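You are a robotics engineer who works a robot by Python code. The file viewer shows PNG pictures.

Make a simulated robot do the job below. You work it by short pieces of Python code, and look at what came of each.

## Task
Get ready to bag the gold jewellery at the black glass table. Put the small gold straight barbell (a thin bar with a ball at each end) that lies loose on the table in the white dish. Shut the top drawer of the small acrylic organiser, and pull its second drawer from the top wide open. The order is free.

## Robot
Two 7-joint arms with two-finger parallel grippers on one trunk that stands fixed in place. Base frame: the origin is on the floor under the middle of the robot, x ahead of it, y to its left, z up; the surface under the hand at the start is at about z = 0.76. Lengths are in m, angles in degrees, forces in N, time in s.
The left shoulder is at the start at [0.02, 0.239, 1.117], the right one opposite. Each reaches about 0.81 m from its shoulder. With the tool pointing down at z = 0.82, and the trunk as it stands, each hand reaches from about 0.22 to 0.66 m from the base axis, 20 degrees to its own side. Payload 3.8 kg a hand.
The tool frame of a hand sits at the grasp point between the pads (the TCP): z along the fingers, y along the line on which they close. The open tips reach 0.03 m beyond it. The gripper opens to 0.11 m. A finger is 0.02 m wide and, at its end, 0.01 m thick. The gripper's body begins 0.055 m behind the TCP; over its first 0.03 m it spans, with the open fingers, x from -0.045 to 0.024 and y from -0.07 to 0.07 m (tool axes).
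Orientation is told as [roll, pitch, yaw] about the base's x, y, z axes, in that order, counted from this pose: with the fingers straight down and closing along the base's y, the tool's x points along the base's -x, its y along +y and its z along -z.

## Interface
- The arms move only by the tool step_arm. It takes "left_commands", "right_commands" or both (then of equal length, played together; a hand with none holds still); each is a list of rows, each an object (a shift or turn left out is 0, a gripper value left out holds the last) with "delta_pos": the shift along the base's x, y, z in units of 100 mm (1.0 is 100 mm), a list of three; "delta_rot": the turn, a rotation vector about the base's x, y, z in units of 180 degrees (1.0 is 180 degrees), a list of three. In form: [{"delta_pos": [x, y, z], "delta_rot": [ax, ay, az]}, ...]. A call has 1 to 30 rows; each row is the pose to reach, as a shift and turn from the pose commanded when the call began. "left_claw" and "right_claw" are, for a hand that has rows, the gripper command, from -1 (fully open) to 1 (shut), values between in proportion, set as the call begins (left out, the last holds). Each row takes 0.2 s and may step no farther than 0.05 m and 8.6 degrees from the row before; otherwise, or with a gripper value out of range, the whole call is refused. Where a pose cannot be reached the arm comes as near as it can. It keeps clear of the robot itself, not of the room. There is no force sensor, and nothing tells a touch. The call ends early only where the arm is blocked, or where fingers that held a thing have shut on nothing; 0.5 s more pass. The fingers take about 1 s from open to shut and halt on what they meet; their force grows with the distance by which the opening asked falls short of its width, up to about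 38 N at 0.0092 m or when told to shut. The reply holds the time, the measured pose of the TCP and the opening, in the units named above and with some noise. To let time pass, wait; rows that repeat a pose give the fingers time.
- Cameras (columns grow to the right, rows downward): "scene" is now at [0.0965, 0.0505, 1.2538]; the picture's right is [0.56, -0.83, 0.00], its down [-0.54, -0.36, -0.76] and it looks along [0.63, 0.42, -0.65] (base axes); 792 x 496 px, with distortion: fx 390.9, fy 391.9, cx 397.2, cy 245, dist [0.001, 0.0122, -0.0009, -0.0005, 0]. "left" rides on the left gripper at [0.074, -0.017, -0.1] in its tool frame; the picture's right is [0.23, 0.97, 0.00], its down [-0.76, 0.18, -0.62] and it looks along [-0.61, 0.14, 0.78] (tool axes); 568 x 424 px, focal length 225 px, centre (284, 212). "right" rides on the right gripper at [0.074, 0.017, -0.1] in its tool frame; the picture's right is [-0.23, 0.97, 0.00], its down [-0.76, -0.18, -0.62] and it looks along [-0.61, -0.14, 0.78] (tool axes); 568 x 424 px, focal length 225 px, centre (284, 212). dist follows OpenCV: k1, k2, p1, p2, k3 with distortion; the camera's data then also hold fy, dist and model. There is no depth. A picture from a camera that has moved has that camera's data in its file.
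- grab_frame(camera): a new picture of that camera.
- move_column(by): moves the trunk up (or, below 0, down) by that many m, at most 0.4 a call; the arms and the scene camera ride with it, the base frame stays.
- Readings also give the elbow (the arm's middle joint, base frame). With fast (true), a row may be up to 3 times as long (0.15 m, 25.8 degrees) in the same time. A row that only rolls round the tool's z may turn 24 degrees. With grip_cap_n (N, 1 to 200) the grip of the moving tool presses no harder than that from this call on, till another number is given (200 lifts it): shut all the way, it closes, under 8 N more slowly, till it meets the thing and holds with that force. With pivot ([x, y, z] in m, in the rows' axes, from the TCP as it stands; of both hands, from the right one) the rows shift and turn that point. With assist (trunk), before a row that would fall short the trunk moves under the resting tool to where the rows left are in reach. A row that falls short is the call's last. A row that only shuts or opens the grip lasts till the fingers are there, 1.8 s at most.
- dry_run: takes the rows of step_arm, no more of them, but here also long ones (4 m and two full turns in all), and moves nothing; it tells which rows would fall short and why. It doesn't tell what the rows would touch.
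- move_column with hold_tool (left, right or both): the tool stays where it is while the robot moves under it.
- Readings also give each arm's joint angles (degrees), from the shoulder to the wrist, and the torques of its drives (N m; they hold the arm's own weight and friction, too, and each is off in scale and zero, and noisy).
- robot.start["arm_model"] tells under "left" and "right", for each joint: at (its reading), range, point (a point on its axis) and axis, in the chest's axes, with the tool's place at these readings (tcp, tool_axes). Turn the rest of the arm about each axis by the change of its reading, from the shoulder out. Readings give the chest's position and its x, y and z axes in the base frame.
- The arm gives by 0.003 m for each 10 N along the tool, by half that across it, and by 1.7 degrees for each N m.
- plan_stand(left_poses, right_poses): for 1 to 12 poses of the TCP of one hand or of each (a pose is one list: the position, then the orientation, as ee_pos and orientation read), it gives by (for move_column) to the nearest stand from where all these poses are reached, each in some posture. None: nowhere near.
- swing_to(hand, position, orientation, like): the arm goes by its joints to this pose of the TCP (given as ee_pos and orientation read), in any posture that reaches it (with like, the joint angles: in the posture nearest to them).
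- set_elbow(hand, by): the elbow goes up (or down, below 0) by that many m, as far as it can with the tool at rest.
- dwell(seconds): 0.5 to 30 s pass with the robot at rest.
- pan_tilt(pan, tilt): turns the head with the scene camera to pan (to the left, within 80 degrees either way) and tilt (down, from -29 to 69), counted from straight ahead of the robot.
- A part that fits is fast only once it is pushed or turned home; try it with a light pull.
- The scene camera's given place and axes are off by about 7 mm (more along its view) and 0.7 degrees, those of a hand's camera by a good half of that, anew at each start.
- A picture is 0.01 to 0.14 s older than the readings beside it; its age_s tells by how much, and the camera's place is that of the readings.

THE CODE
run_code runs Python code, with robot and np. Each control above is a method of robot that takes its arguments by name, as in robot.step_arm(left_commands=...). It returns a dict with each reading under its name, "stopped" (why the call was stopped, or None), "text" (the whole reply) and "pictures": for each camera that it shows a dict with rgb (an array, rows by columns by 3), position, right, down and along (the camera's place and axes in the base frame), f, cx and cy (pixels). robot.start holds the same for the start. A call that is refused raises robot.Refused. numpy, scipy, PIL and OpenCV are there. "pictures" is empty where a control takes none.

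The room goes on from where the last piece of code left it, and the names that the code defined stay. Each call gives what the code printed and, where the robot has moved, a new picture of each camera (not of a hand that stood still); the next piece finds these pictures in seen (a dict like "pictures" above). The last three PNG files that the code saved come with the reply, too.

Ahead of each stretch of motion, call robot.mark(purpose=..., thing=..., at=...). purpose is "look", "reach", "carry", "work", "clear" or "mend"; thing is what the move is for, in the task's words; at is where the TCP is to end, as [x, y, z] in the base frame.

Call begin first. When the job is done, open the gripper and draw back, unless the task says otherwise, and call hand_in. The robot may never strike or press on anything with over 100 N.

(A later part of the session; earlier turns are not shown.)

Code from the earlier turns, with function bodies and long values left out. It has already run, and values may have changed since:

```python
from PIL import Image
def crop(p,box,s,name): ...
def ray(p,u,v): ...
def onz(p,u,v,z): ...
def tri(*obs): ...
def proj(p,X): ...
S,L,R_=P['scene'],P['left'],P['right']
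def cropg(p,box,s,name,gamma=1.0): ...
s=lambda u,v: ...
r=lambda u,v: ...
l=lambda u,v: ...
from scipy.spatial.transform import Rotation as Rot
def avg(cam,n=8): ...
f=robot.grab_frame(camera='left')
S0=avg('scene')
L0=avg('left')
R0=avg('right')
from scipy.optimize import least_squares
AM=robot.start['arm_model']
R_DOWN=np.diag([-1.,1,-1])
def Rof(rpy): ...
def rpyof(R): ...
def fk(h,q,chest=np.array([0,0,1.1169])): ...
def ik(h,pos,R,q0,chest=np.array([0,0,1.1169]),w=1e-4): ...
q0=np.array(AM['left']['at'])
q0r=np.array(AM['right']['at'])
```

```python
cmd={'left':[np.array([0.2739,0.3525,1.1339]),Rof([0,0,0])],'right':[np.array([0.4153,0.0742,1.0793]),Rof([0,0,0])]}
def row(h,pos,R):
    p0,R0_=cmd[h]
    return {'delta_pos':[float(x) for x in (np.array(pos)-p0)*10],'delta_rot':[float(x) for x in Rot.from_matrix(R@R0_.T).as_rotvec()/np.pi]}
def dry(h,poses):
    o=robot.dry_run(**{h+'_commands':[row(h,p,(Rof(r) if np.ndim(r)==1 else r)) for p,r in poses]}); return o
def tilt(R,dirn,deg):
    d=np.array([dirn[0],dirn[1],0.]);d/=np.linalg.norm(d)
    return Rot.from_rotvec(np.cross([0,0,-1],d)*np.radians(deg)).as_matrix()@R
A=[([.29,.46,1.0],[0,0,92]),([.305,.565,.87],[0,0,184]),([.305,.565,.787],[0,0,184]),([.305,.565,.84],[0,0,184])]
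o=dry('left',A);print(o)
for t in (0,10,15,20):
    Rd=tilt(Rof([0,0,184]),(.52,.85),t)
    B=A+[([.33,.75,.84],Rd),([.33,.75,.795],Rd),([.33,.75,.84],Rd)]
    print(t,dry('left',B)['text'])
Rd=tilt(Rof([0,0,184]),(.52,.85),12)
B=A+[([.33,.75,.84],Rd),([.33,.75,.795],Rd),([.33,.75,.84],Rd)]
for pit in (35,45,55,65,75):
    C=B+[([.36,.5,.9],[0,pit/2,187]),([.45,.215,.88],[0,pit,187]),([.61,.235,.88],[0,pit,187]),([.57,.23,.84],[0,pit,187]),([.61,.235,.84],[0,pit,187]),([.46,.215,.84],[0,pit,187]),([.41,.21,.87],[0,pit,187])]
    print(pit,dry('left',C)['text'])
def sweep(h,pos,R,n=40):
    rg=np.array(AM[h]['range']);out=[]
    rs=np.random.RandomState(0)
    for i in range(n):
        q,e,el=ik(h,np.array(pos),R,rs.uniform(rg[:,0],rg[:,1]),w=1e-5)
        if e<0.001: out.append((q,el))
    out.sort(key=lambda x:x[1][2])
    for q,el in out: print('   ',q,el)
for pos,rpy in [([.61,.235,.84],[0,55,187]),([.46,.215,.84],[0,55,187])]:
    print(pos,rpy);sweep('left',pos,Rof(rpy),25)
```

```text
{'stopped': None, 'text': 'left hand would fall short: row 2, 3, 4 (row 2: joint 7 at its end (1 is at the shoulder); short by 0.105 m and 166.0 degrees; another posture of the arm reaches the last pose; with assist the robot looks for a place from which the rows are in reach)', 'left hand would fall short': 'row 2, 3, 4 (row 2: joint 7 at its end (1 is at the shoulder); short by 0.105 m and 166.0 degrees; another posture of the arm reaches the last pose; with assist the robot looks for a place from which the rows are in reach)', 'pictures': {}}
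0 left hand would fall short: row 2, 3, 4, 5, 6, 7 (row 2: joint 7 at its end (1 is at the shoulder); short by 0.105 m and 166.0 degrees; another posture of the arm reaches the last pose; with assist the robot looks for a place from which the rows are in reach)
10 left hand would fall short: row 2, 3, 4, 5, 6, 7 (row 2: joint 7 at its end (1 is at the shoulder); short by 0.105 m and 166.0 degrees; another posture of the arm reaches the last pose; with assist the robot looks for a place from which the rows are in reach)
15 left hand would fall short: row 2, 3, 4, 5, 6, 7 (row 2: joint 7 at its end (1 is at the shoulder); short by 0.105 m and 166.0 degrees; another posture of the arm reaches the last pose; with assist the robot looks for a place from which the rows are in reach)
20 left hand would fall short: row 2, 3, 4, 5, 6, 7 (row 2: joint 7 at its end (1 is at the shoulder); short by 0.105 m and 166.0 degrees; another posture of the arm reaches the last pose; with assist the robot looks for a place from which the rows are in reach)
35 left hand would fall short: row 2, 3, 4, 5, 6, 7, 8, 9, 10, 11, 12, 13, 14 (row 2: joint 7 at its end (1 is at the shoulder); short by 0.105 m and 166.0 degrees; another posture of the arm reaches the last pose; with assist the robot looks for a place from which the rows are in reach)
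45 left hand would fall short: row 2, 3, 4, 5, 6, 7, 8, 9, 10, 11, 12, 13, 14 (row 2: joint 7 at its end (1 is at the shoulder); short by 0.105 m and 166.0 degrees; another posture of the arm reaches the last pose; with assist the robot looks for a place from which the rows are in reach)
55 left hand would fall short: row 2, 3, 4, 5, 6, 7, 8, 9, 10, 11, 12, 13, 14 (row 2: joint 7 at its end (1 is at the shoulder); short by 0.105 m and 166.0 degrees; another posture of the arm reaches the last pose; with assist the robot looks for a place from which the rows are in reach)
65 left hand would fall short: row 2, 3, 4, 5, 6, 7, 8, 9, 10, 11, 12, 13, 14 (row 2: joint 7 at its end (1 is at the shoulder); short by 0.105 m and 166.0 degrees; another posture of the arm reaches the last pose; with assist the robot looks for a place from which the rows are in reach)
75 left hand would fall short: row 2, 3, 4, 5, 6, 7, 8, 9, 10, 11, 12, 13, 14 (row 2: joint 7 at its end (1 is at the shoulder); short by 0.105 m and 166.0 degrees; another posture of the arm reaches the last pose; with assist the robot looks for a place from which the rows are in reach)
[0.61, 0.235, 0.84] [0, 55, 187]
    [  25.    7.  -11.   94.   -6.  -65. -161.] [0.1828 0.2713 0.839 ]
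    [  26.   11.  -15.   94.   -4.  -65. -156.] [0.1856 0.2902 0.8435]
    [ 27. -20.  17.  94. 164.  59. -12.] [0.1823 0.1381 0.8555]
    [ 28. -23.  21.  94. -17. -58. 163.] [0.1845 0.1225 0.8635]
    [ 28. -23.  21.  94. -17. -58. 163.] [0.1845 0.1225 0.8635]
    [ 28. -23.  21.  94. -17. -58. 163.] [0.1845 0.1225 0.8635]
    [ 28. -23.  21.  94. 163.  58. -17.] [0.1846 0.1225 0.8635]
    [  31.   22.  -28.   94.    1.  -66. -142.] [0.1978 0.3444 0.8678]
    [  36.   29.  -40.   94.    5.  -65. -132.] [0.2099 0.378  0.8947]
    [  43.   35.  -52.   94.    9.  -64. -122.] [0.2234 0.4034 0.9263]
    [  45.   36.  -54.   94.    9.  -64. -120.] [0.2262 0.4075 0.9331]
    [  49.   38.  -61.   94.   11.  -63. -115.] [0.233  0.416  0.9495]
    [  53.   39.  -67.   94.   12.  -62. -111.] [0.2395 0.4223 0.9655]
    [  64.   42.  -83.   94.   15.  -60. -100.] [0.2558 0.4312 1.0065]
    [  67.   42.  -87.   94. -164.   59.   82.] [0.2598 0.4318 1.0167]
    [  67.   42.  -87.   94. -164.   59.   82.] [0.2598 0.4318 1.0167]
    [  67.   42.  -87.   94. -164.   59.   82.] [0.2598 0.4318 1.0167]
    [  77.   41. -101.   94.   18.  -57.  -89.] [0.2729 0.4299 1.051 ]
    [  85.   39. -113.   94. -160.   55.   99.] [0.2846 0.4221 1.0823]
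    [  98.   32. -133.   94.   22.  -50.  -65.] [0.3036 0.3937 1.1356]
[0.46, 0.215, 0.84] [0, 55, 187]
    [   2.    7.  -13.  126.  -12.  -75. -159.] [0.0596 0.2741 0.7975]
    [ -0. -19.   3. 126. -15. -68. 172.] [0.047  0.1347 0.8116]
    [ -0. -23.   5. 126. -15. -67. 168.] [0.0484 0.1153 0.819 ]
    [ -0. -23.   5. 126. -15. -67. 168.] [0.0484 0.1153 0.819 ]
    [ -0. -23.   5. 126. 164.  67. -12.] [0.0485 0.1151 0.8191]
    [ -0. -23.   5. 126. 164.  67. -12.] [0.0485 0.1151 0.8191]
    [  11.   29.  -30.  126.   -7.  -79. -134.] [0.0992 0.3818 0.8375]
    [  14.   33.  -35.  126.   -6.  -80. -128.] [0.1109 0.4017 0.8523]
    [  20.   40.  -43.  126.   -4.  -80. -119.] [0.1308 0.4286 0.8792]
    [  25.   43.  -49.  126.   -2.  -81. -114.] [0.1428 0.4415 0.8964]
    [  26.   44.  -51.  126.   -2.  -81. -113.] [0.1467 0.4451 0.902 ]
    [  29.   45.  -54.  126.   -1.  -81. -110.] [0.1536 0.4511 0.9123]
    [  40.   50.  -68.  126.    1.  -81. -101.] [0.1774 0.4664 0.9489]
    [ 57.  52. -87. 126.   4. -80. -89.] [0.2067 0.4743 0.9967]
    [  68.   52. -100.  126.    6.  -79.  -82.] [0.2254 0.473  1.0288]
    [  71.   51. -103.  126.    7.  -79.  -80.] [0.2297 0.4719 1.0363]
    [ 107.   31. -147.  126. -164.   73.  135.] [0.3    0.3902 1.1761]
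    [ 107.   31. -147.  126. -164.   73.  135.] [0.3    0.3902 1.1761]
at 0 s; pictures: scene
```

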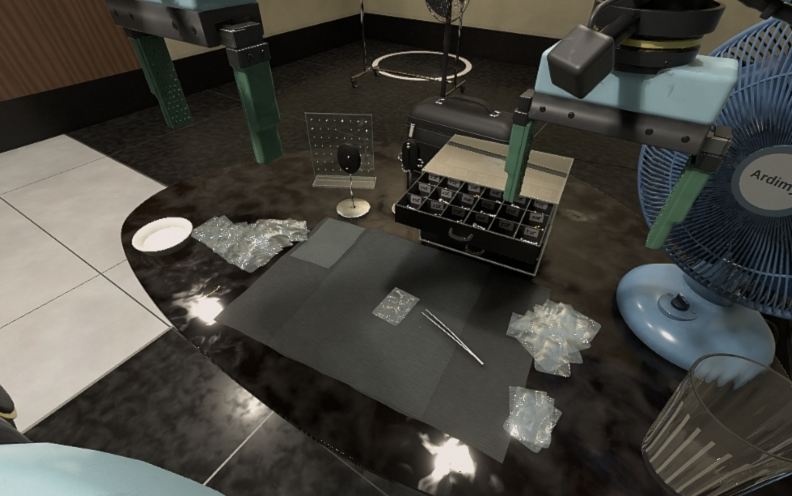

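```python
def rows(h,poses):
    p0,R0_=cmd[h];out=[];prev=np.zeros(3)
    for p,r_ in poses:
        Rm=Rof(r_) if np.ndim(r_)==1 else r_
        v=Rot.from_matrix(Rm@R0_.T).as_rotvec();n=np.linalg.norm(v)
        if n>1e-6:
            v2=v-2*np.pi*v/n
            if np.linalg.norm(v2-prev)<np.linalg.norm(v-prev): v=v2
        prev=v
        out.append({'delta_pos':[float(x) for x in (np.array(p)-p0)*10],'delta_rot':[float(x) for x in v/np.pi]})
    return out
def dry(h,poses): return robot.dry_run(**{h+'_commands':rows(h,poses)})['text']
A=[([.29,.46,1.0],[0,0,92]),([.305,.565,.87],[0,0,184]),([.305,.565,.787],[0,0,184]),([.305,.565,.84],[0,0,184])]
print(dry('left',A))
for t in (0,10,15,20):
    Rd=tilt(Rof([0,0,184]),(.52,.85),t)
    B=A+[([.33,.75,.84],Rd),([.33,.75,.795],Rd),([.33,.75,.84],Rd)]
    print(t,dry('left',B))
Rd=tilt(Rof([0,0,184]),(.52,.85),12)
B=A+[([.33,.75,.84],Rd),([.33,.75,.795],Rd),([.33,.75,.84],Rd)]
for pit in (35,45,55,65,75):
    C=B+[([.36,.5,.9],[0,pit/2,187]),([.45,.215,.88],[0,pit,187]),([.61,.235,.88],[0,pit,187]),([.57,.23,.84],[0,pit,187]),([.61,.235,.84],[0,pit,187]),([.46,.215,.84],[0,pit,187]),([.41,.21,.87],[0,pit,187])]
    print(pit,dry('left',C))
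print('camera low variants')
for y1 in (4,10,20,45,94):
  A2=[([.305,.565,.87],[0,0,y1]),([.305,.565,.787],[0,0,y1]),([.305,.565,.84],[0,0,y1])]
  print(y1,dry('left',A2))
for pit in (35,55,70):
    print(pit,dry('left',[([.45,.215,.88],[0,-pit,7]),([.61,.235,.88],[0,-pit,7]),([.61,.235,.84],[0,-pit,7]),([.46,.215,.84],[0,-pit,7])]))
    print('R',pit,dry('right',[([.45,.215,.88],[0,-pit,7]),([.61,.235,.88],[0,-pit,7]),([.61,.235,.84],[0,-pit,7]),([.46,.215,.84],[0,-pit,7])]))
```

```text
every row is in reach
0 every row is in reach
10 every row is in reach
15 every row is in reach
20 every row is in reach
35 every row is in reach
45 every row is in reach
55 left hand would fall short: row 10, 11, 12, 13, 14 (row 10: joint 1, 2 at its end (1 is at the shoulder); short by 0.101 m and 0.0 degrees; another posture of the arm reaches the last pose; with assist the robot looks for a place from which the rows are in reach)
65 left hand would fall short: row 9, 10, 11, 12, 13, 14 (row 9: joint 1, 2 at its end (1 is at the shoulder); short by 0.022 m and 2.0 degrees; another posture of the arm reaches the last pose; with assist the robot looks for a place from which the rows are in reach)
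75 left hand would fall short: row 9, 10, 11, 12, 13, 14 (row 9: joint 1, 2 at its end (1 is at the shoulder); short by 0.048 m and 9.0 degrees; another posture of the arm reaches the last pose; with assist the robot looks for a place from which the rows are in reach)
camera low variants
4 every row is in reach
10 every row is in reach
20 every row is in reach
45 every row is in reach
94 every row is in reach
35 left hand would fall short: row 2, 3, 4 (row 2: joint 1, 2 at its end (1 is at the shoulder); short by 0.051 m and 0.0 degrees; another posture of the arm reaches the last pose; with assist the robot looks for a place from which the rows are in reach)
R 35 right hand would fall short: row 2, 3, 4 (row 2: the arm would meet the robot's body; short by 0.145 m and 0.0 degrees; another posture of the arm reaches the last pose; with assist the robot looks for a place from which the rows are in reach)
55 left hand would fall short: row 2, 3, 4 (row 2: joint 1, 2 at its end (1 is at the shoulder); short by 0.11 m and 0.0 degrees; another posture of the arm reaches the last pose; with assist the robot looks for a place from which the rows are in reach)
R 55 right hand would fall short: row 2, 3, 4 (row 2: the arm would meet the robot's body; short by 0.121 m and 0.0 degrees; the last pose is in reach with the trunk moved by -0.05 m; with assist the robot looks for a place from which the rows are in reach)
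70 left hand would fall short: row 1, 2, 3, 4 (row 1: joint 4 at its end (1 is at the shoulder); short by 0.187 m and 39.0 degrees; another posture of the arm reaches the last pose; with assist the robot looks for a place from which the rows are in reach)
R 70 right hand would fall short: row 1, 2, 3, 4 (row 1: the arm would meet the robot's body; short by 0.009 m and 3.0 degrees; the last pose is in reach with the trunk moved by -0.1 m; with assist the robot looks for a place from which the rows are in reach)
at 0 s; pictures: scene
```

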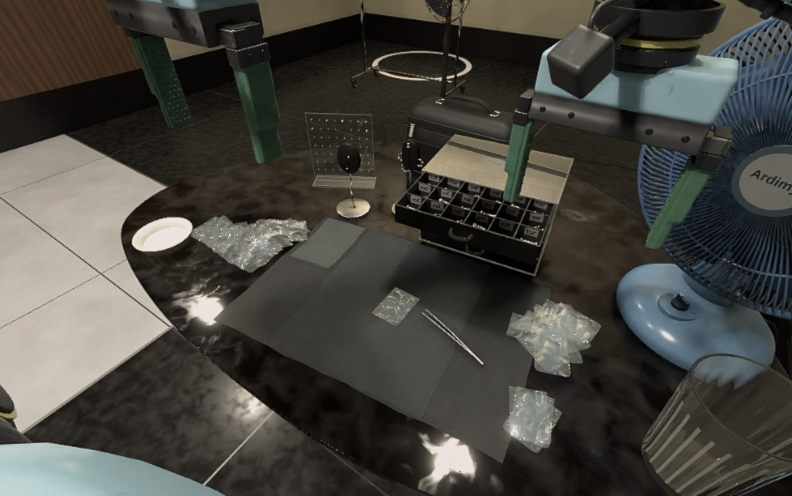

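```python
def claw(w): return float(1-2*w/0.11)
def prof(n,a=0.2):
    t=np.linspace(0,1,2001);v=np.minimum(1,np.minimum(t,1-t)/a);s_=np.cumsum(v);s_=(s_-s_[0])/(s_[-1]-s_[0])
    return np.interp(np.arange(1,n+1)/n,t,s_)
LOG=[]
def play(h,poses,w=None,**kw):
    a={h+'_commands':rows(h,poses)}
    if w is not None: a[h+'_claw']=claw(w)
    o=robot.step_arm(**a,**kw)
    p,r_=poses[-1]
    if o['stopped'] is None: cmd[h]=[np.array(p,float),Rof(r_) if np.ndim(r_)==1 else r_]
    else: print('STOPPED',o['stopped'])
    LOG.append(o)
    print(o['time_s'],o[h+'_ee_pos'],o[h+'_orientation'],o[h+'_width'],'\n q',o[h+'_joint angles'],'\n tau',o[h+'_joint torques'],o[h+'_elbow'],o['chest position'])
    return o
def line(h,p1,R1=None,n=8,a=0.3):
    p0,R0_=cmd[h]
    if R1 is None:R1=R0_
    elif np.ndim(R1)==1:R1=Rof(R1)
    v=Rot.from_matrix(R1@R0_.T).as_rotvec()
    return [(p0+(np.array(p1)-p0)*s_,Rot.from_rotvec(v*s_).as_matrix()@R0_) for s_ in prof(n,a)]
p0=cmd['left'][0];p1=np.array([.304,.565,.865])
poses=[(p0+(p1-p0)*s_,[0,0,184*s_]) for s_ in prof(25,0.12)]
t=dry('left',poses);print(t)
if 'every row' in t:
    robot.mark(purpose='reach',thing='small gold straight barbell',at=[.304,.565,.786])
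    o=play('left',poses,w=0.03)
    print(o['text'])
    L1=avg('left');S1=avg('scene')
    cropg(L1,(0,0,568,424),2.5,'a.png',0.8)
```

```text
every row is in reach
5.3 [0.305, 0.5653, 0.8667] [0.2, -0.1, -176.2] 0.0297 
 q [13.7, 102.4, -36.7, 101.7, -81.8, 65.8, 8.4] 
 tau [6.79, 17.45, 6.39, -1.21, -0.14, -0.02, -0.01] [0.0315, 0.5566, 1.1741] [-0.0007, 0.0008, 1.118]
time_s: 5.3
left_ee_pos: [0.305, 0.5653, 0.8667]
left_orientation: [0.2, -0.1, -176.2]
left_width: 0.0297
left_joint angles: [13.7, 102.4, -36.7, 101.7, -81.8, 65.8, 8.4]
left_joint torques: [6.79, 17.45, 6.39, -1.21, -0.14, -0.02, -0.01]
left_elbow: [0.0315, 0.5566, 1.1741]
right_ee_pos: [0.4153, 0.0742, 1.0793]
right_orientation: [0.0, 0.0, -0.1]
right_width: 0.11
right_joint angles: [100.8, -1.5, -75.9, 75.6, -82.6, 105.9, -100.4]
right_joint torques: [21.33, 1.41, 6.98, -1.12, 0.19, -0.13, 0.19]
right_elbow: [0.3363, -0.2034, 1.1865]
left joints allow a turn about the tool's z of: [180.0, -220.0]
trunk travel left (down, up): [-0.213, 0.357]
chest position: [-0.0007, 0.0008, 1.118]
chest axes: [[1.0, 0.0, 0.0], [0.0, 1.0, -0.0001], [0.0, 0.0001, 1.0]]
head pan, tilt: [33.8, 40.6]
at 5 s; pictures: scene, left, a.png
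```

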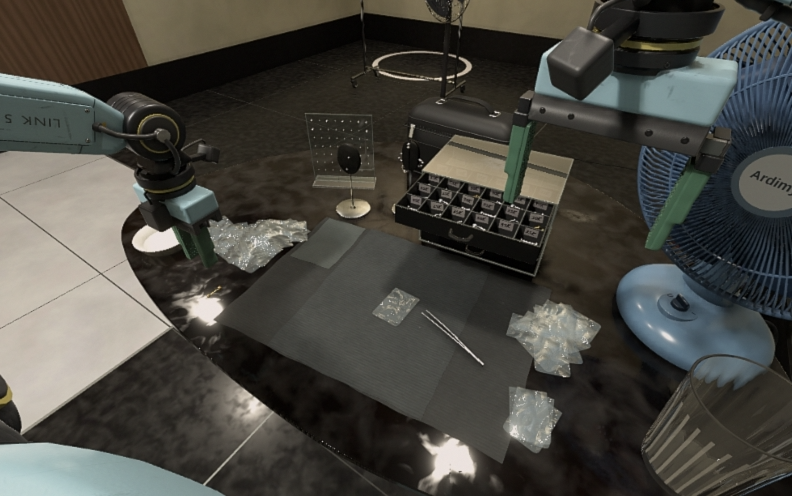

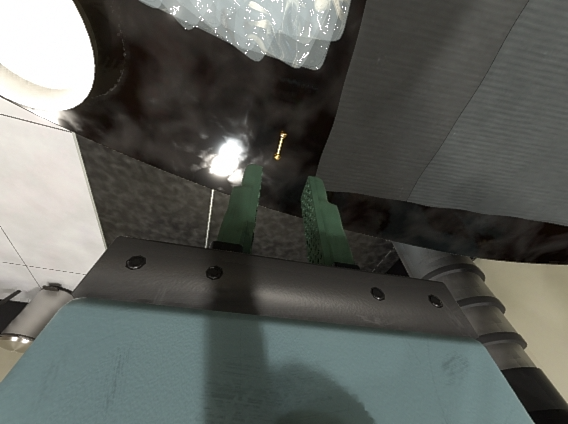

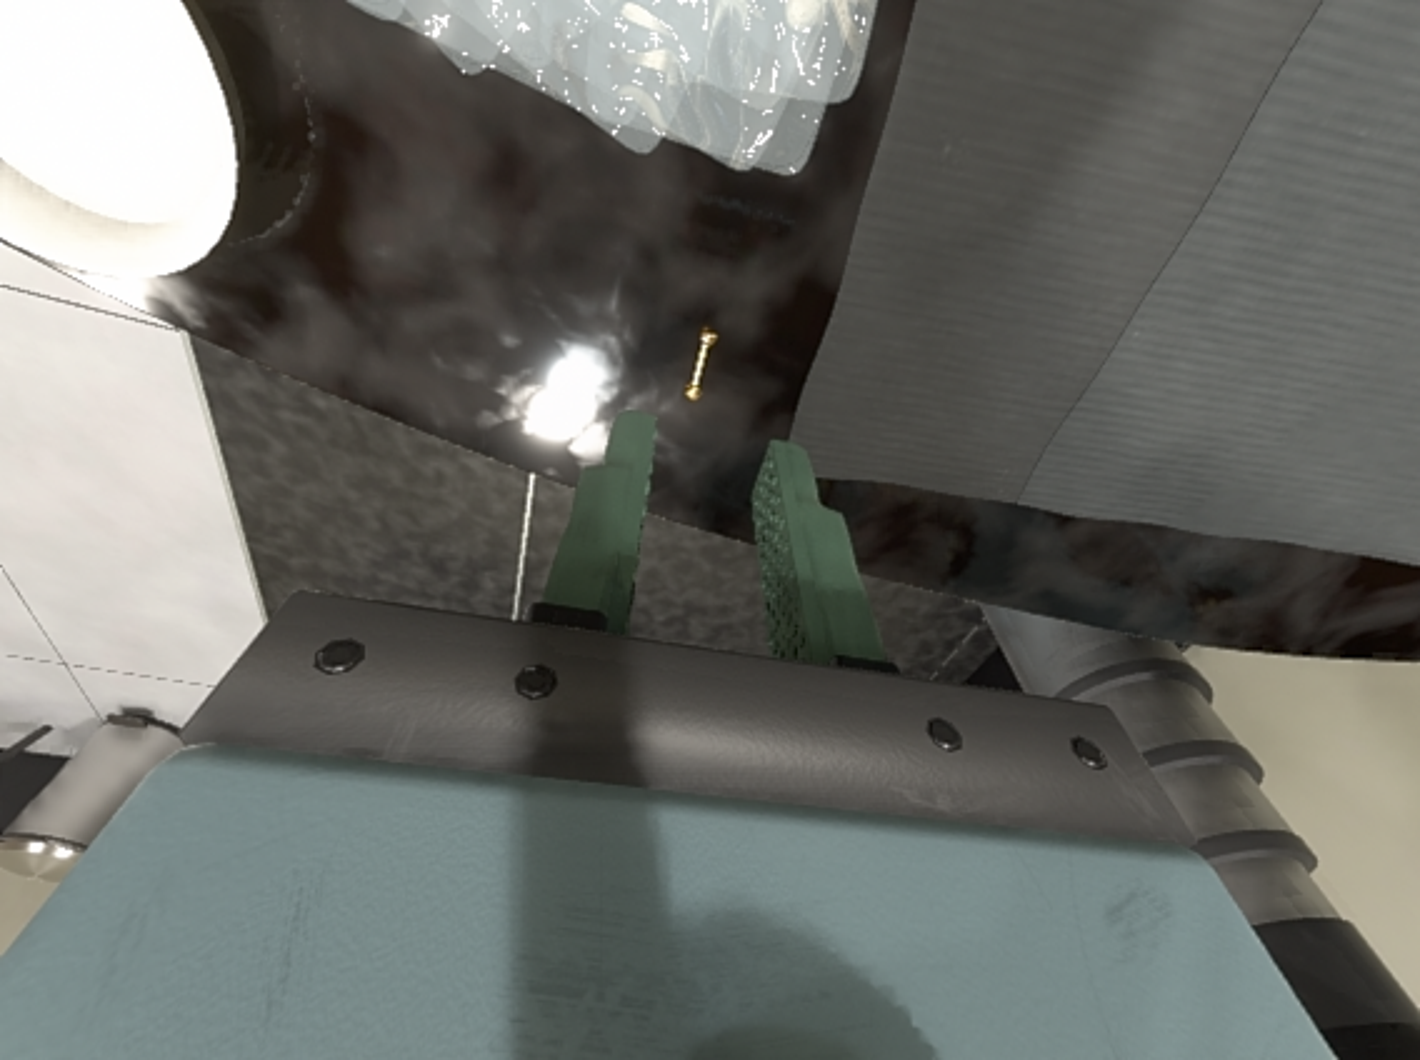

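```python
cropg(L1,(230,120,340,220),10,'a.png',0.7)
cropg(L0,(160,140,220,200),10,'t1.png',0.7);cropg(L0,(340,170,400,230),10,'t2.png',0.7);cropg(L0,(345,85,405,145),10,'t3.png',0.7)
im=Image.new('RGB',(1800,600));[im.paste(Image.open(f't{i+1}.png'),(600*i,0)) for i in range(3)];im.save('b.png')
cropg(S1,(160,220,260,330),10,'c.png',0.7)
cropg(L1,(230,120,340,220),10,'a.png',0.7)
print({k:v for k,v in L1.items() if k not in('rgb','fr')})
```

```text
{'position': array([0.3772, 0.5863, 0.9636]), 'right': array([ 0.2936, -0.9559,  0.0017]), 'down': array([-0.7461, -0.2281,  0.6255]), 'along': array([-0.5976, -0.1849, -0.7802]), 'f': 224.7, 'cx': 284.0, 'cy': 212.0, 'age_s': 0.055}
at 5 s; pictures: b.png, c.png, a.png
```

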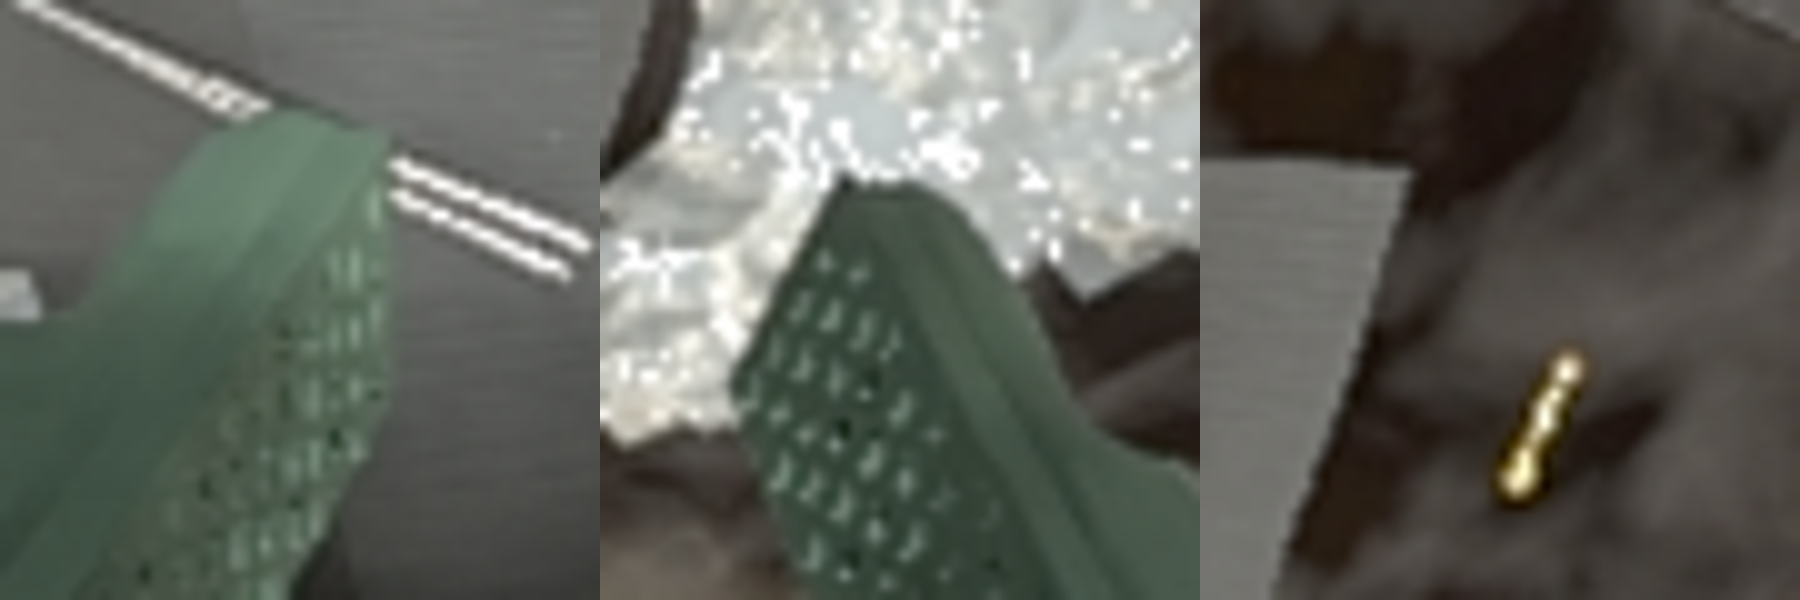

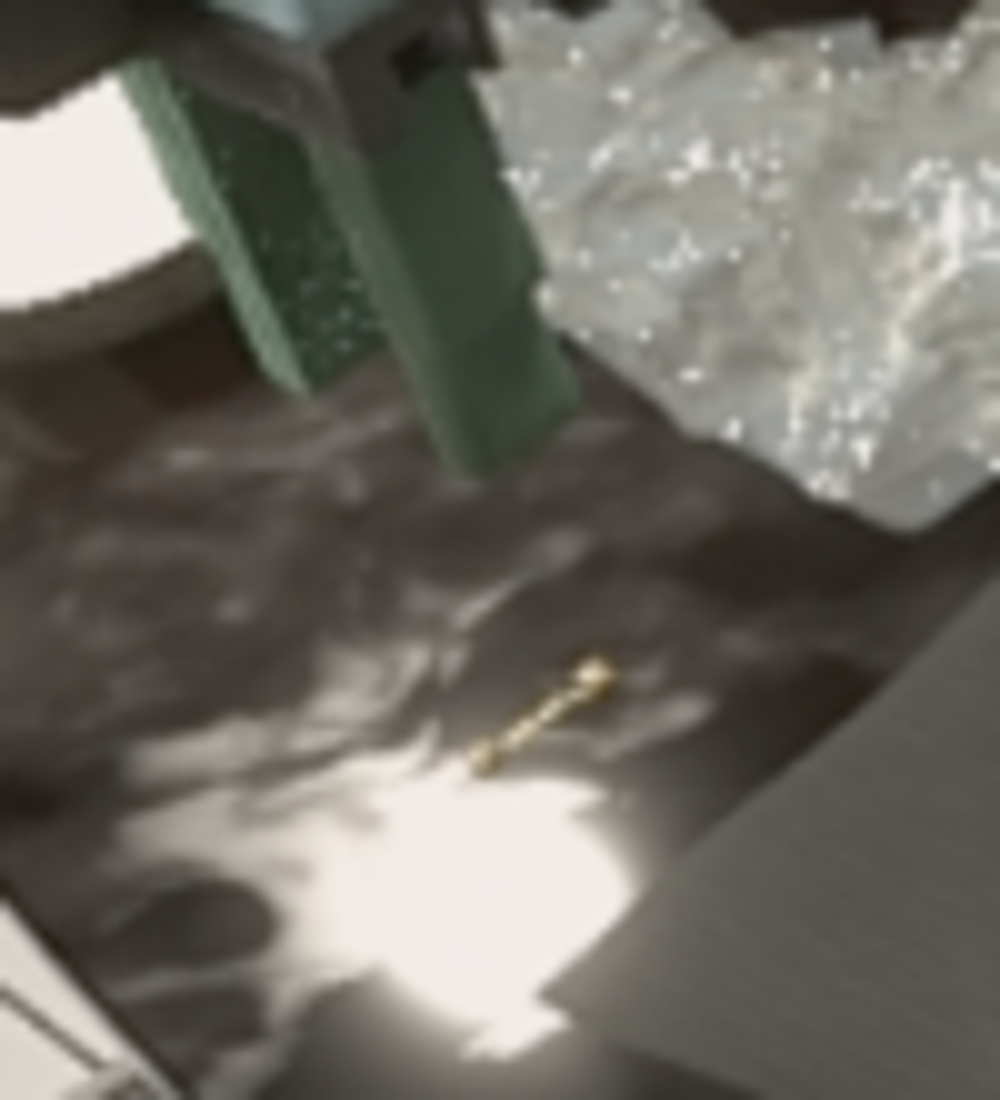

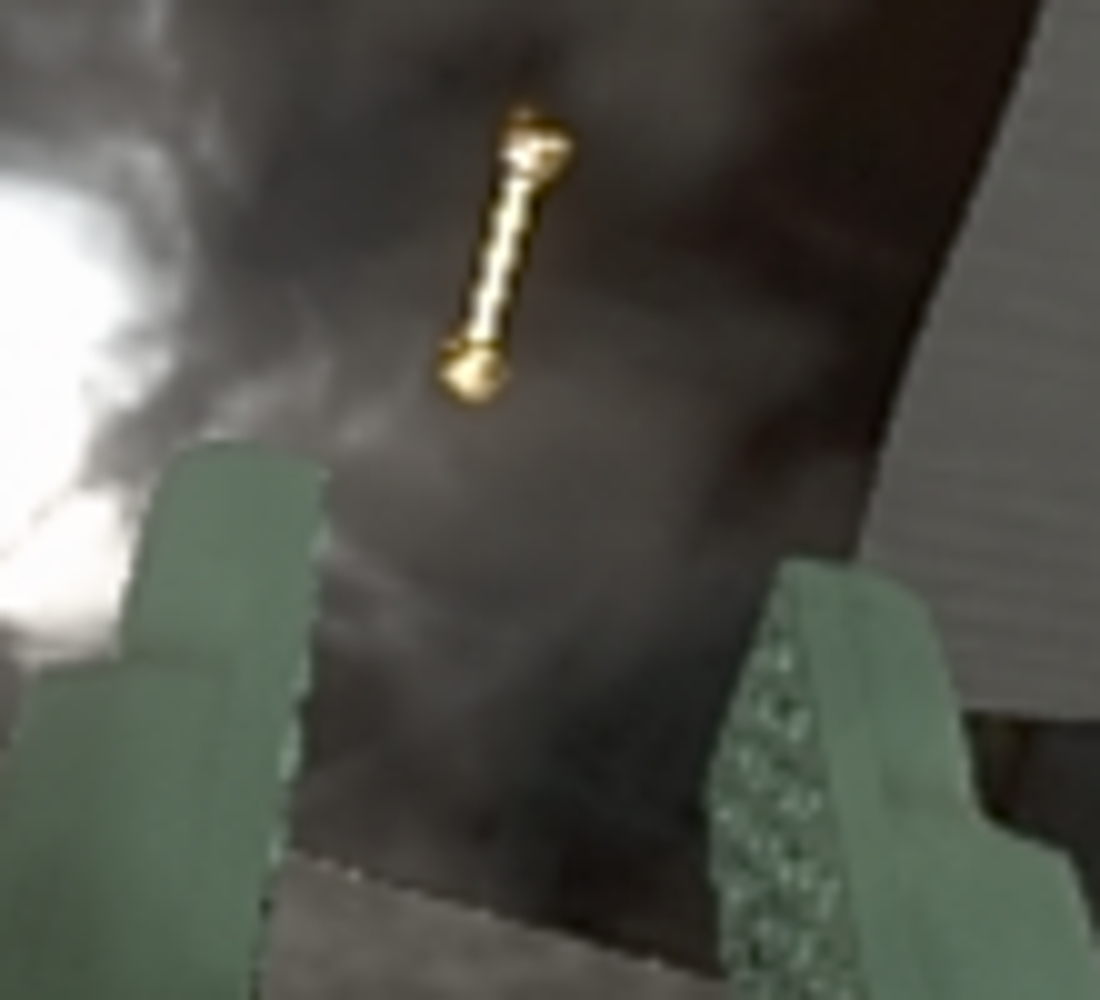

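```python
print(seen['left']['position'],o['pictures'].keys() and o['pictures']['left']['position'],robot.grab_frame(camera='left')['pictures']['left']['position'])
def camR(p): 
    M=np.array([p['right'],p['down'],p['along']]).T
    U,_,Vt=np.linalg.svd(M);return U@Vt
# nominal mounts from the start readings
MT={}
for h in('left','right'):
    sg=-1 if h=='left' else 1
    Rc=np.array([[-sg*0.2279,0.9737,0],[-0.7609,-sg*0.1779,-0.6240],[-0.6076,-sg*0.1424,0.7814]]).T
    U,_,Vt=np.linalg.svd(Rc);MT[h]=(np.array([0.0735,sg*0.0172,-0.1]),U@Vt)
def toolpose(p,h='left'):
    Rt=camR(p)@MT[h][1].T;return np.array(p['position'])-Rt@MT[h][0],Rt
for p,h in((L0,'left'),(L1,'left'),(R0,'right'),(o['pictures']['left'],'left')):
    a,b=toolpose(p,h);print(a,rpyof(b))
for p,w in((L0,.11),(L1,.0297)):
    a,b=toolpose(p)
    for sy in(-1,1):
        for sx in(1,-1): print(w,sy,sx,proj(p,a+b@[sx*.01,sy*w/2,.03]))
print(tri((L1,283.4,134.8),(L0,376.9,132.5)),tri((L1,277.3,157.0),(L0,381.8,121.8)))
print(tri((L1,283.4,134.8),(S1,219.6,287.8)),tri((L1,277.3,157.0),(S1,208.4,296.0)))
cropg(S0,(150,90,300,180),8,'a.png',0.7)
cropg(S0,(490,160,690,260),7,'b.png',0.7)
cropg(R0,(150,0,568,260),3.5,'c.png',0.7)
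```

```text
[0.3772 0.5863 0.9636] dict_keys([]) [0.3772 0.5863 0.9636]
Traceback (most recent call last):
  File "code10", line 14, in <module>
    for p,h in((L0,'left'),(L1,'left'),(R0,'right'),(o['pictures']['left'],'left')):
                                                     ~~~~~~~~~~~~~^^^^^^^^
KeyError: 'left'
at 5 s; pictures: none, as the robot has not moved
```

```python
for p,h in((L0,'left'),(L1,'left'),(R0,'right')):
    a,b=toolpose(p,h);print(a,rpyof(b))
for p,w in((L0,.11),(L1,.0297)):
    a,b=toolpose(p)
    for sy in(-1,1):
        for sx in(1,-1): print(w,sy,sx,proj(p,a+b@[sx*.01,sy*w/2,.03]))
print(tri((L1,283.4,134.8),(L0,376.9,132.5)),tri((L1,277.3,157.0),(L0,381.8,121.8)))
print(tri((L1,283.4,134.8),(S1,219.6,287.8)),tri((L1,277.3,157.0),(S1,208.4,296.0)))
cropg(S0,(150,90,300,180),8,'a.png',0.7)
cropg(S0,(490,160,690,260),7,'b.png',0.7)
cropg(R0,(150,0,568,260),3.5,'c.png',0.7)
```

```text
[0.2741 0.3527 1.1338] [ 0.0033  0.0263 -0.0111]
[0.3049 0.5639 0.8637] [   0.1111   -0.0873 -176.098 ]
[0.4159 0.0746 1.0826] [-0.0161 -0.0241 -0.0072]
0.11 -1 1 [198.4816 146.082 ]
0.11 -1 -1 [198.5835 174.8067]
0.11 1 1 [367.3666 182.1859]
0.11 1 -1 [354.8363 205.447 ]
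0.0297 -1 1 [264.4852 160.2027]
0.0297 -1 -1 [259.3305 186.725 ]
0.0297 1 1 [309.9526 169.9235]
0.0297 1 -1 [301.4147 194.9783]
(array([0.312 , 0.5632, 0.766 ]), [0.003598126480278676, 0.0035981264802784577]) (array([0.2902, 0.5626, 0.7662]), [0.003516908768385772, 0.00351690876838564])
(array([0.3099, 0.5637, 0.7609]), [0.002693324548324887, 0.002693324548324724]) (array([0.2876, 0.5632, 0.7613]), [0.002479495581980965, 0.0024794955819809404])
at 5 s; pictures: a.png, b.png, c.png
```

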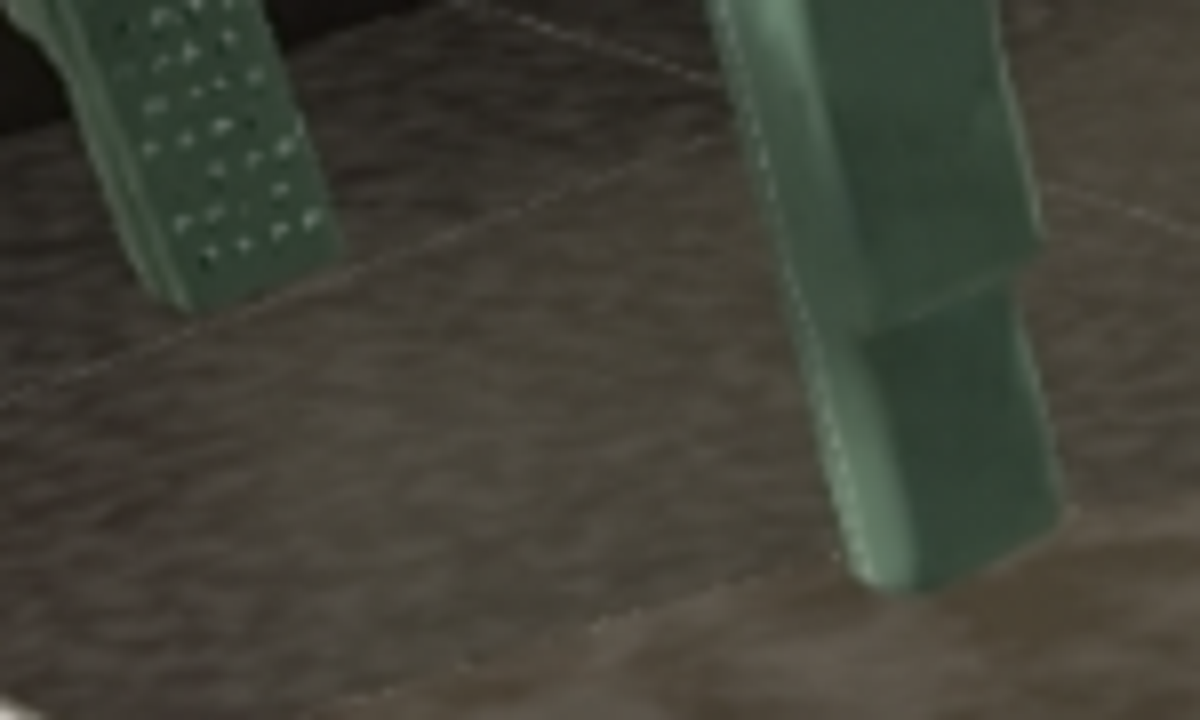

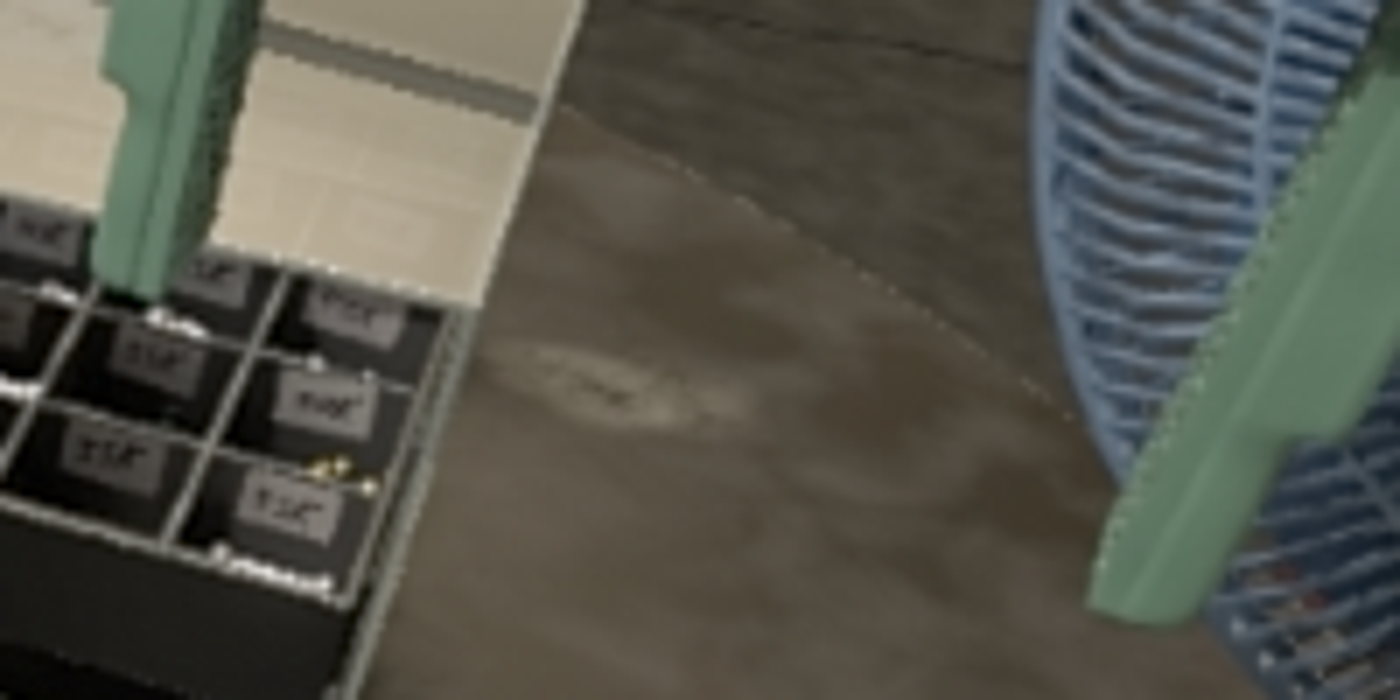

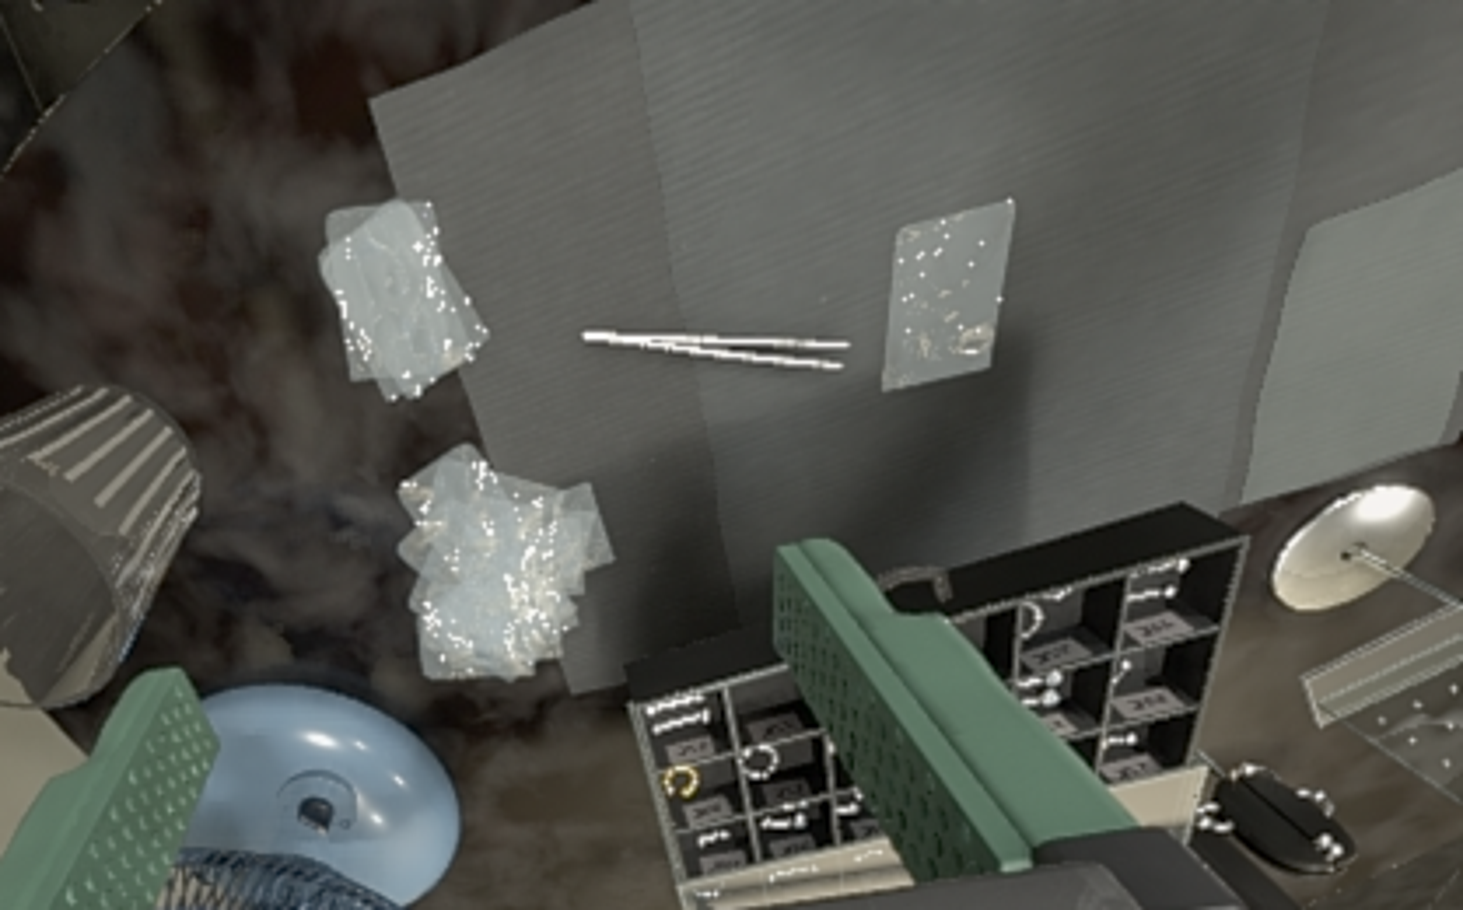

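```python
VIEWS={'S0':(S0,'scene'),'S1':(S1,'scene'),'L0':(L0,'left'),'L1':(L1,'left'),'R0':(R0,'right')}
# tool poses: mean of commanded / read / camera-derived
TOOL={'L0':(np.array([.274,.3528,1.1339]),toolpose(L0)[1]),'L1':(np.array([.3046,.5648,.8651]),toolpose(L1)[1]),'R0':(np.array([.4155,.0742,1.0805]),toolpose(R0,'right')[1])}
OBS={ # name:{view:(u,v)}
'ballF':{'L1':(283.4,134.8),'L0':(376.9,132.5),'S1':(219.6,287.8)},
'ballN':{'L1':(277.3,157.0),'L0':(381.8,121.8),'S1':(208.4,296.0)},
'matNL':{'L0':(366.3,102.0),'S1':(213.8,319.7)},
'matNR':{'L0':(285/2.5,183/2.5),'S0':(1006/2,924/2),'R0':(150+370/3.5,99/3.5)},
'twz':{'L0':(403/2.5,348/2.5),'S0':(966/2,728/2),'R0':(150+583/3.5,335/3.5)},
'twz1':{'L0':(547/2.5,411/2.5),'S0':(844/2,625/2),'R0':(150+849/3.5,345/3.5)},
'twz2':{'L0':(543/2.5,418/2.5),'S0':(851/2,619/2),'R0':(150+843/3.5,367/3.5)},
'bag1':{'L0':(630/2.5,376/2.5),'S0':(745/2,626/2),'R0':(150+1014/3.5,199/3.5)},
'bag2':{'L0':(568/2.5,438/2.5),'S0':(839/2,597/2),'R0':(150+883/3.5,390/3.5)},
'bag3':{'L0':(621/2.5,448/2.5),'S0':(793/2,574/2),'R0':(150+990/3.5,366/3.5)},
'sheet':{'L0':(753/2.5,447/2.5),'S0':(656/2,536/2),'R0':(150+1308/3.5,229/3.5)},
'dTL':{'S0':(380+97/6,160+268/6),'R0':(310+982/5,120+167/5),'L0':(150+486/5,190+204/5)},
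'dBL':{'S0':(380+92/6,160+368/6),'R0':(310+890/5,120+116/5)},
'dTR':{'S0':(380+957/6,160+518/6),'R0':(310+103/5,120+408/5)},
'cTL':{'S0':(380+252/6,160+62/6),'R0':(310+924/5,120+495/5)},
'cTR':{'S0':(380+1070/6,160+262/6),'R0':(310+170/5,120+668/5)},
'cBL':{'S0':(380+240/6,160+472/6),'L0':(150+523/5,190+160/5)},
'hL':{'S0':(380+428/6,160+412/6),'R0':(310+548/5,120+252/5),'L0':(150+250/5,190+162/5)},
'hR':{'S0':(380+552/6,160+448/6),'L0':(150+167/5,190+158/5)},
'stand':{'S0':(707/2,413/2),'R0':(310+1122/5,120+193/5),'L0':(150+815/5,190+227/5)},
}
# finger corners: view, tool pose name, sx, sy, width, (u,v)
FOBS=[('L0','L0',1,-1,.11,(198.8,153.3)),('L0','L0',-1,-1,.11,(199.3,179.5)),('L0','L0',1,1,.11,(364.0,188.3)),('L0','L0',-1,1,.11,(353,208.8)),
('L1','L1',1,-1,.0297,(263,166.5)),('L1','L1',1,1,.0297,(308.4,175.8)),('L1','L1',-1,1,.0297,(300.6,198.5)),
('S0','L0',1,1,.11,(150+195/8,90+315/8)),('S0','L0',-1,1,.11,(150+348/8,90+255/8)),('S0','L0',1,-1,.11,(150+848/8,90+570/8)),
('S1','L1',1,1,.0297,(191,259.4)),
('S0','R0',1,1,.11,(490+162/7,160+302/7)),('S0','R0',1,-1,.11,(490+1087/7,160+607/7)),
('R0','R0',1,1,.11,(150+777/3.5,548/3.5)),('R0','R0',-1,1,.11,(150+774/3.5,648/3.5)),('R0','R0',1,-1,.11,(150+182/3.5,669/3.5)),('R0','R0',-1,-1,.11,(150+220/3.5,744/3.5))]
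CI={'scene':0,'left':1,'right':2}
def corr(p,cam,x,tool=None):
    c=x[6*CI[cam]:6*CI[cam]+6];q=dict(p)
    Rc=camR(p);pos=np.array(p['position'],float)
    if tool is not None: pos=tool[0]+tool[1]@MT[cam][0]
    q['position']=pos+Rc@c[:3];Rn=Rc@Rot.from_rotvec(c[3:]).as_matrix()
    q['right'],q['down'],q['along']=Rn.T
    return q
def BA(verbose=True):
    names=list(OBS);tn=list(TOOL)
    X0=[tri(*[(VIEWS[v][0],*uv) for v,uv in OBS[n].items()])[0] for n in names]
    n0=20+3*len(tn)
    x0=np.r_[np.zeros(18),.0095,.03,np.zeros(3*len(tn)),np.ravel(X0)]
    def unpack(x):
        T={n:(TOOL[n][0]+x[20+3*i:23+3*i],TOOL[n][1]) for i,n in enumerate(tn)}
        return T,{v:corr(p,c,x,T.get(v)) for v,(p,c) in VIEWS.items()}
    def f(x):
        T,C=unpack(x);r_=[]
        for i,n in enumerate(names):
            for v,uv in OBS[n].items(): r_+=list((proj(C[v],x[n0+3*i:n0+3*i+3])-uv)/0.6)
        for v,t,sx,sy,w,uv in FOBS:
            r_+=list((proj(C[v],T[t][0]+T[t][1]@[sx*x[18],sy*w/2,x[19]])-uv)/0.8)
        sg=np.r_[.004,.004,.007,[.008]*3,[.0025]*3,[.0045]*3,[.0025]*3,[.0045]*3]
        return np.r_[r_,x[:18]/sg,(x[18]-.0095)/.001,(x[19]-.03)/.0006,x[20:n0]/.0007]
    s_=least_squares(f,x0,x_scale=.001,loss='soft_l1',f_scale=2)
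    cov=np.linalg.inv(s_.jac.T@s_.jac);sd=np.sqrt(np.diag(cov));x=s_.x
    T,C=unpack(x);PT={n:x[n0+3*i:n0+3*i+3] for i,n in enumerate(names)}
    if verbose:
        print('rms',np.sqrt(np.mean(s_.fun**2)),'\n',x[:18].reshape(3,6),x[18:20],'\n',x[20:n0].reshape(-1,3))
        for i,n in enumerate(names): print(n,PT[n],sd[n0+3*i:n0+3*i+3],{v:np.round(proj(C[v],PT[n])-uv,1).tolist() for v,uv in OBS[n].items()})
        print([np.round(proj(C[v],T[t][0]+T[t][1]@[sx*x[18],sy*w/2,x[19]])-uv,1).tolist() for v,t,sx,sy,w,uv in FOBS])
    return x,C,PT,T
XC,C,PT,TT=BA()
```

```text
rms 2.2610089960592576 
 [[ 0.0002 -0.0005 -0.0007  0.0053 -0.0035 -0.0034]
 [ 0.0001 -0.0031 -0.0031 -0.0017  0.0039  0.0042]
 [-0.0008 -0.005   0.0012  0.0071  0.0008 -0.0087]] [0.0095 0.0299] 
 [[ 0.0003  0.0002  0.0004]
 [-0.     -0.0002 -0.0001]
 [-0.0002 -0.     -0.0003]]
ballF [0.3117 0.5657 0.7628] [0.0008 0.0008 0.0018] {'L1': [0.3, -0.2], 'L0': [0.3, -0.1], 'S1': [-0.4, 0.0]}
ballN [0.2894 0.565  0.7629] [0.0009 0.0008 0.0017] {'L1': [0.3, -0.2], 'L0': [0.3, -0.1], 'S1': [-0.2, -0.0]}
matNL [0.2639 0.5183 0.7586] [0.0014 0.0027 0.0038] {'L0': [-0.3, 0.3], 'S1': [-0.3, 0.2]}
matNR [0.3219 0.0514 0.7593] [0.0012 0.0011 0.0027] {'L0': [-0.3, -0.1], 'S0': [-0.2, 0.1], 'R0': [0.1, 0.2]}
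twz [0.4268 0.1248 0.7654] [0.0017 0.001  0.0029] {'L0': [0.1, -0.2], 'S0': [0.4, -0.0], 'R0': [0.3, -0.1]}
twz1 [0.4586 0.2465 0.7656] [0.0018 0.0012 0.003 ] {'L0': [0.1, -0.2], 'S0': [-0.0, -0.3], 'R0': [-0.2, -0.0]}
twz2 [0.4671 0.2441 0.7662] [0.002  0.0012 0.0031] {'L0': [0.4, 0.2], 'S0': [0.4, -0.2], 'R0': [-0.2, -0.5]}
bag1 [0.4158 0.3149 0.7593] [0.0016 0.0014 0.003 ] {'L0': [-0.3, 1.7], 'S0': [-0.4, 0.4], 'R0': [-0.1, -0.2]}
bag2 [0.4848 0.2665 0.7616] [0.002  0.0013 0.0032] {'L0': [0.1, -0.3], 'S0': [0.3, 0.0], 'R0': [0.2, 0.0]}
bag3 [0.4855 0.316  0.7602] [0.0021 0.0016 0.0032] {'L0': [-0.3, -0.2], 'S0': [-0.8, -0.2], 'R0': [-0.3, 0.3]}
sheet [0.4555 0.4423 0.7614] [0.002  0.0023 0.0033] {'L0': [0.6, 0.0], 'S0': [1.1, 0.0], 'R0': [0.1, -0.3]}
dTL [0.5129 0.3349 0.9092] [0.0018 0.0014 0.002 ] {'S0': [-0.9, -0.1], 'R0': [-0.2, 0.2], 'L0': [-0.3, 0.0]}
dBL [0.5114 0.3339 0.8781] [0.0027 0.0026 0.0033] {'S0': [0.0, 0.0], 'R0': [0.0, 0.0]}
dTR [0.537  0.1148 0.9119] [0.0037 0.0011 0.0037] {'S0': [0.6, 0.1], 'R0': [0.6, -0.2]}
cTL [0.6231 0.3538 0.9124] [0.0054 0.004  0.0043] {'S0': [-0.2, -0.5], 'R0': [-0.3, -0.2]}
cTR [0.6593 0.126  0.9079] [0.0091 0.0016 0.0065] {'S0': [-0.3, -0.0], 'R0': [-0.3, 0.1]}
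cBL [0.6241 0.3516 0.7569] [0.0047 0.0022 0.0048] {'S0': [-0.2, 0.3], 'L0': [-0.2, 0.5]}
hL [0.5232 0.2406 0.8959] [0.0019 0.001  0.0021] {'S0': [0.1, 0.3], 'R0': [0.3, 0.2], 'L0': [-0.1, -0.1]}
hR [0.5275 0.2089 0.8966] [0.0025 0.001  0.0024] {'S0': [0.1, -0.1], 'L0': [0.1, -0.2]}
stand [0.633  0.5277 0.7614] [0.0037 0.0034 0.0041] {'S0': [0.3, 0.3], 'R0': [0.1, -0.1], 'L0': [0.1, 0.2]}
[[0.0, 0.1], [-0.4, 0.2], [0.1, -0.9], [-0.3, -0.1], [0.5, 0.2], [-0.4, 0.1], [-0.4, 0.3], [-0.1, -0.6], [-0.5, -0.1], [0.5, 0.9], [22.7, -0.4], [0.5, 0.1], [-0.6, -0.2], [-0.2, 0.7], [0.2, -1.1], [-0.5, -0.0], [0.3, 0.3]]
at 5 s; pictures: none, as the robot has not moved
```

```python
FOBS[10]=('S1','L1',-1,-1,.0297,(191,259.4))
XC,C,PT,TT=BA(False);print(PT['ballF'],PT['ballN'])
robot.mark(purpose='reach',thing='small gold straight barbell',at=[.3005,.5653,.7905])
o=play('left',line('left',[.3005,.5653,.806],[0,0,182],n=5))
L2=avg('left');S2=avg('scene');a,b=toolpose(L2);print(a,rpyof(b))
cropg(L2,(230,120,340,220),10,'a.png',0.7)
cropg(S2,(160,220,260,330),10,'c.png',0.7)
```

```text
[0.3116 0.5657 0.7623] [0.2892 0.565  0.7624]
6.6 [0.3003, 0.5659, 0.8043] [0.1, -0.1, -177.7] 0.0297 
 q [10.5, 96.5, -39.4, 98.8, -87.4, 60.7, 7.5] 
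 tau [7.27, 18.71, 5.77, -0.13, -0.08, -0.19, 0.0] [0.0394, 0.562, 1.1382] [-0.0007, 0.0008, 1.118]
[0.3005 0.5661 0.804 ] [   0.1287   -0.0743 -177.8306]
at 7 s; pictures: scene, left, a.png, c.png
```

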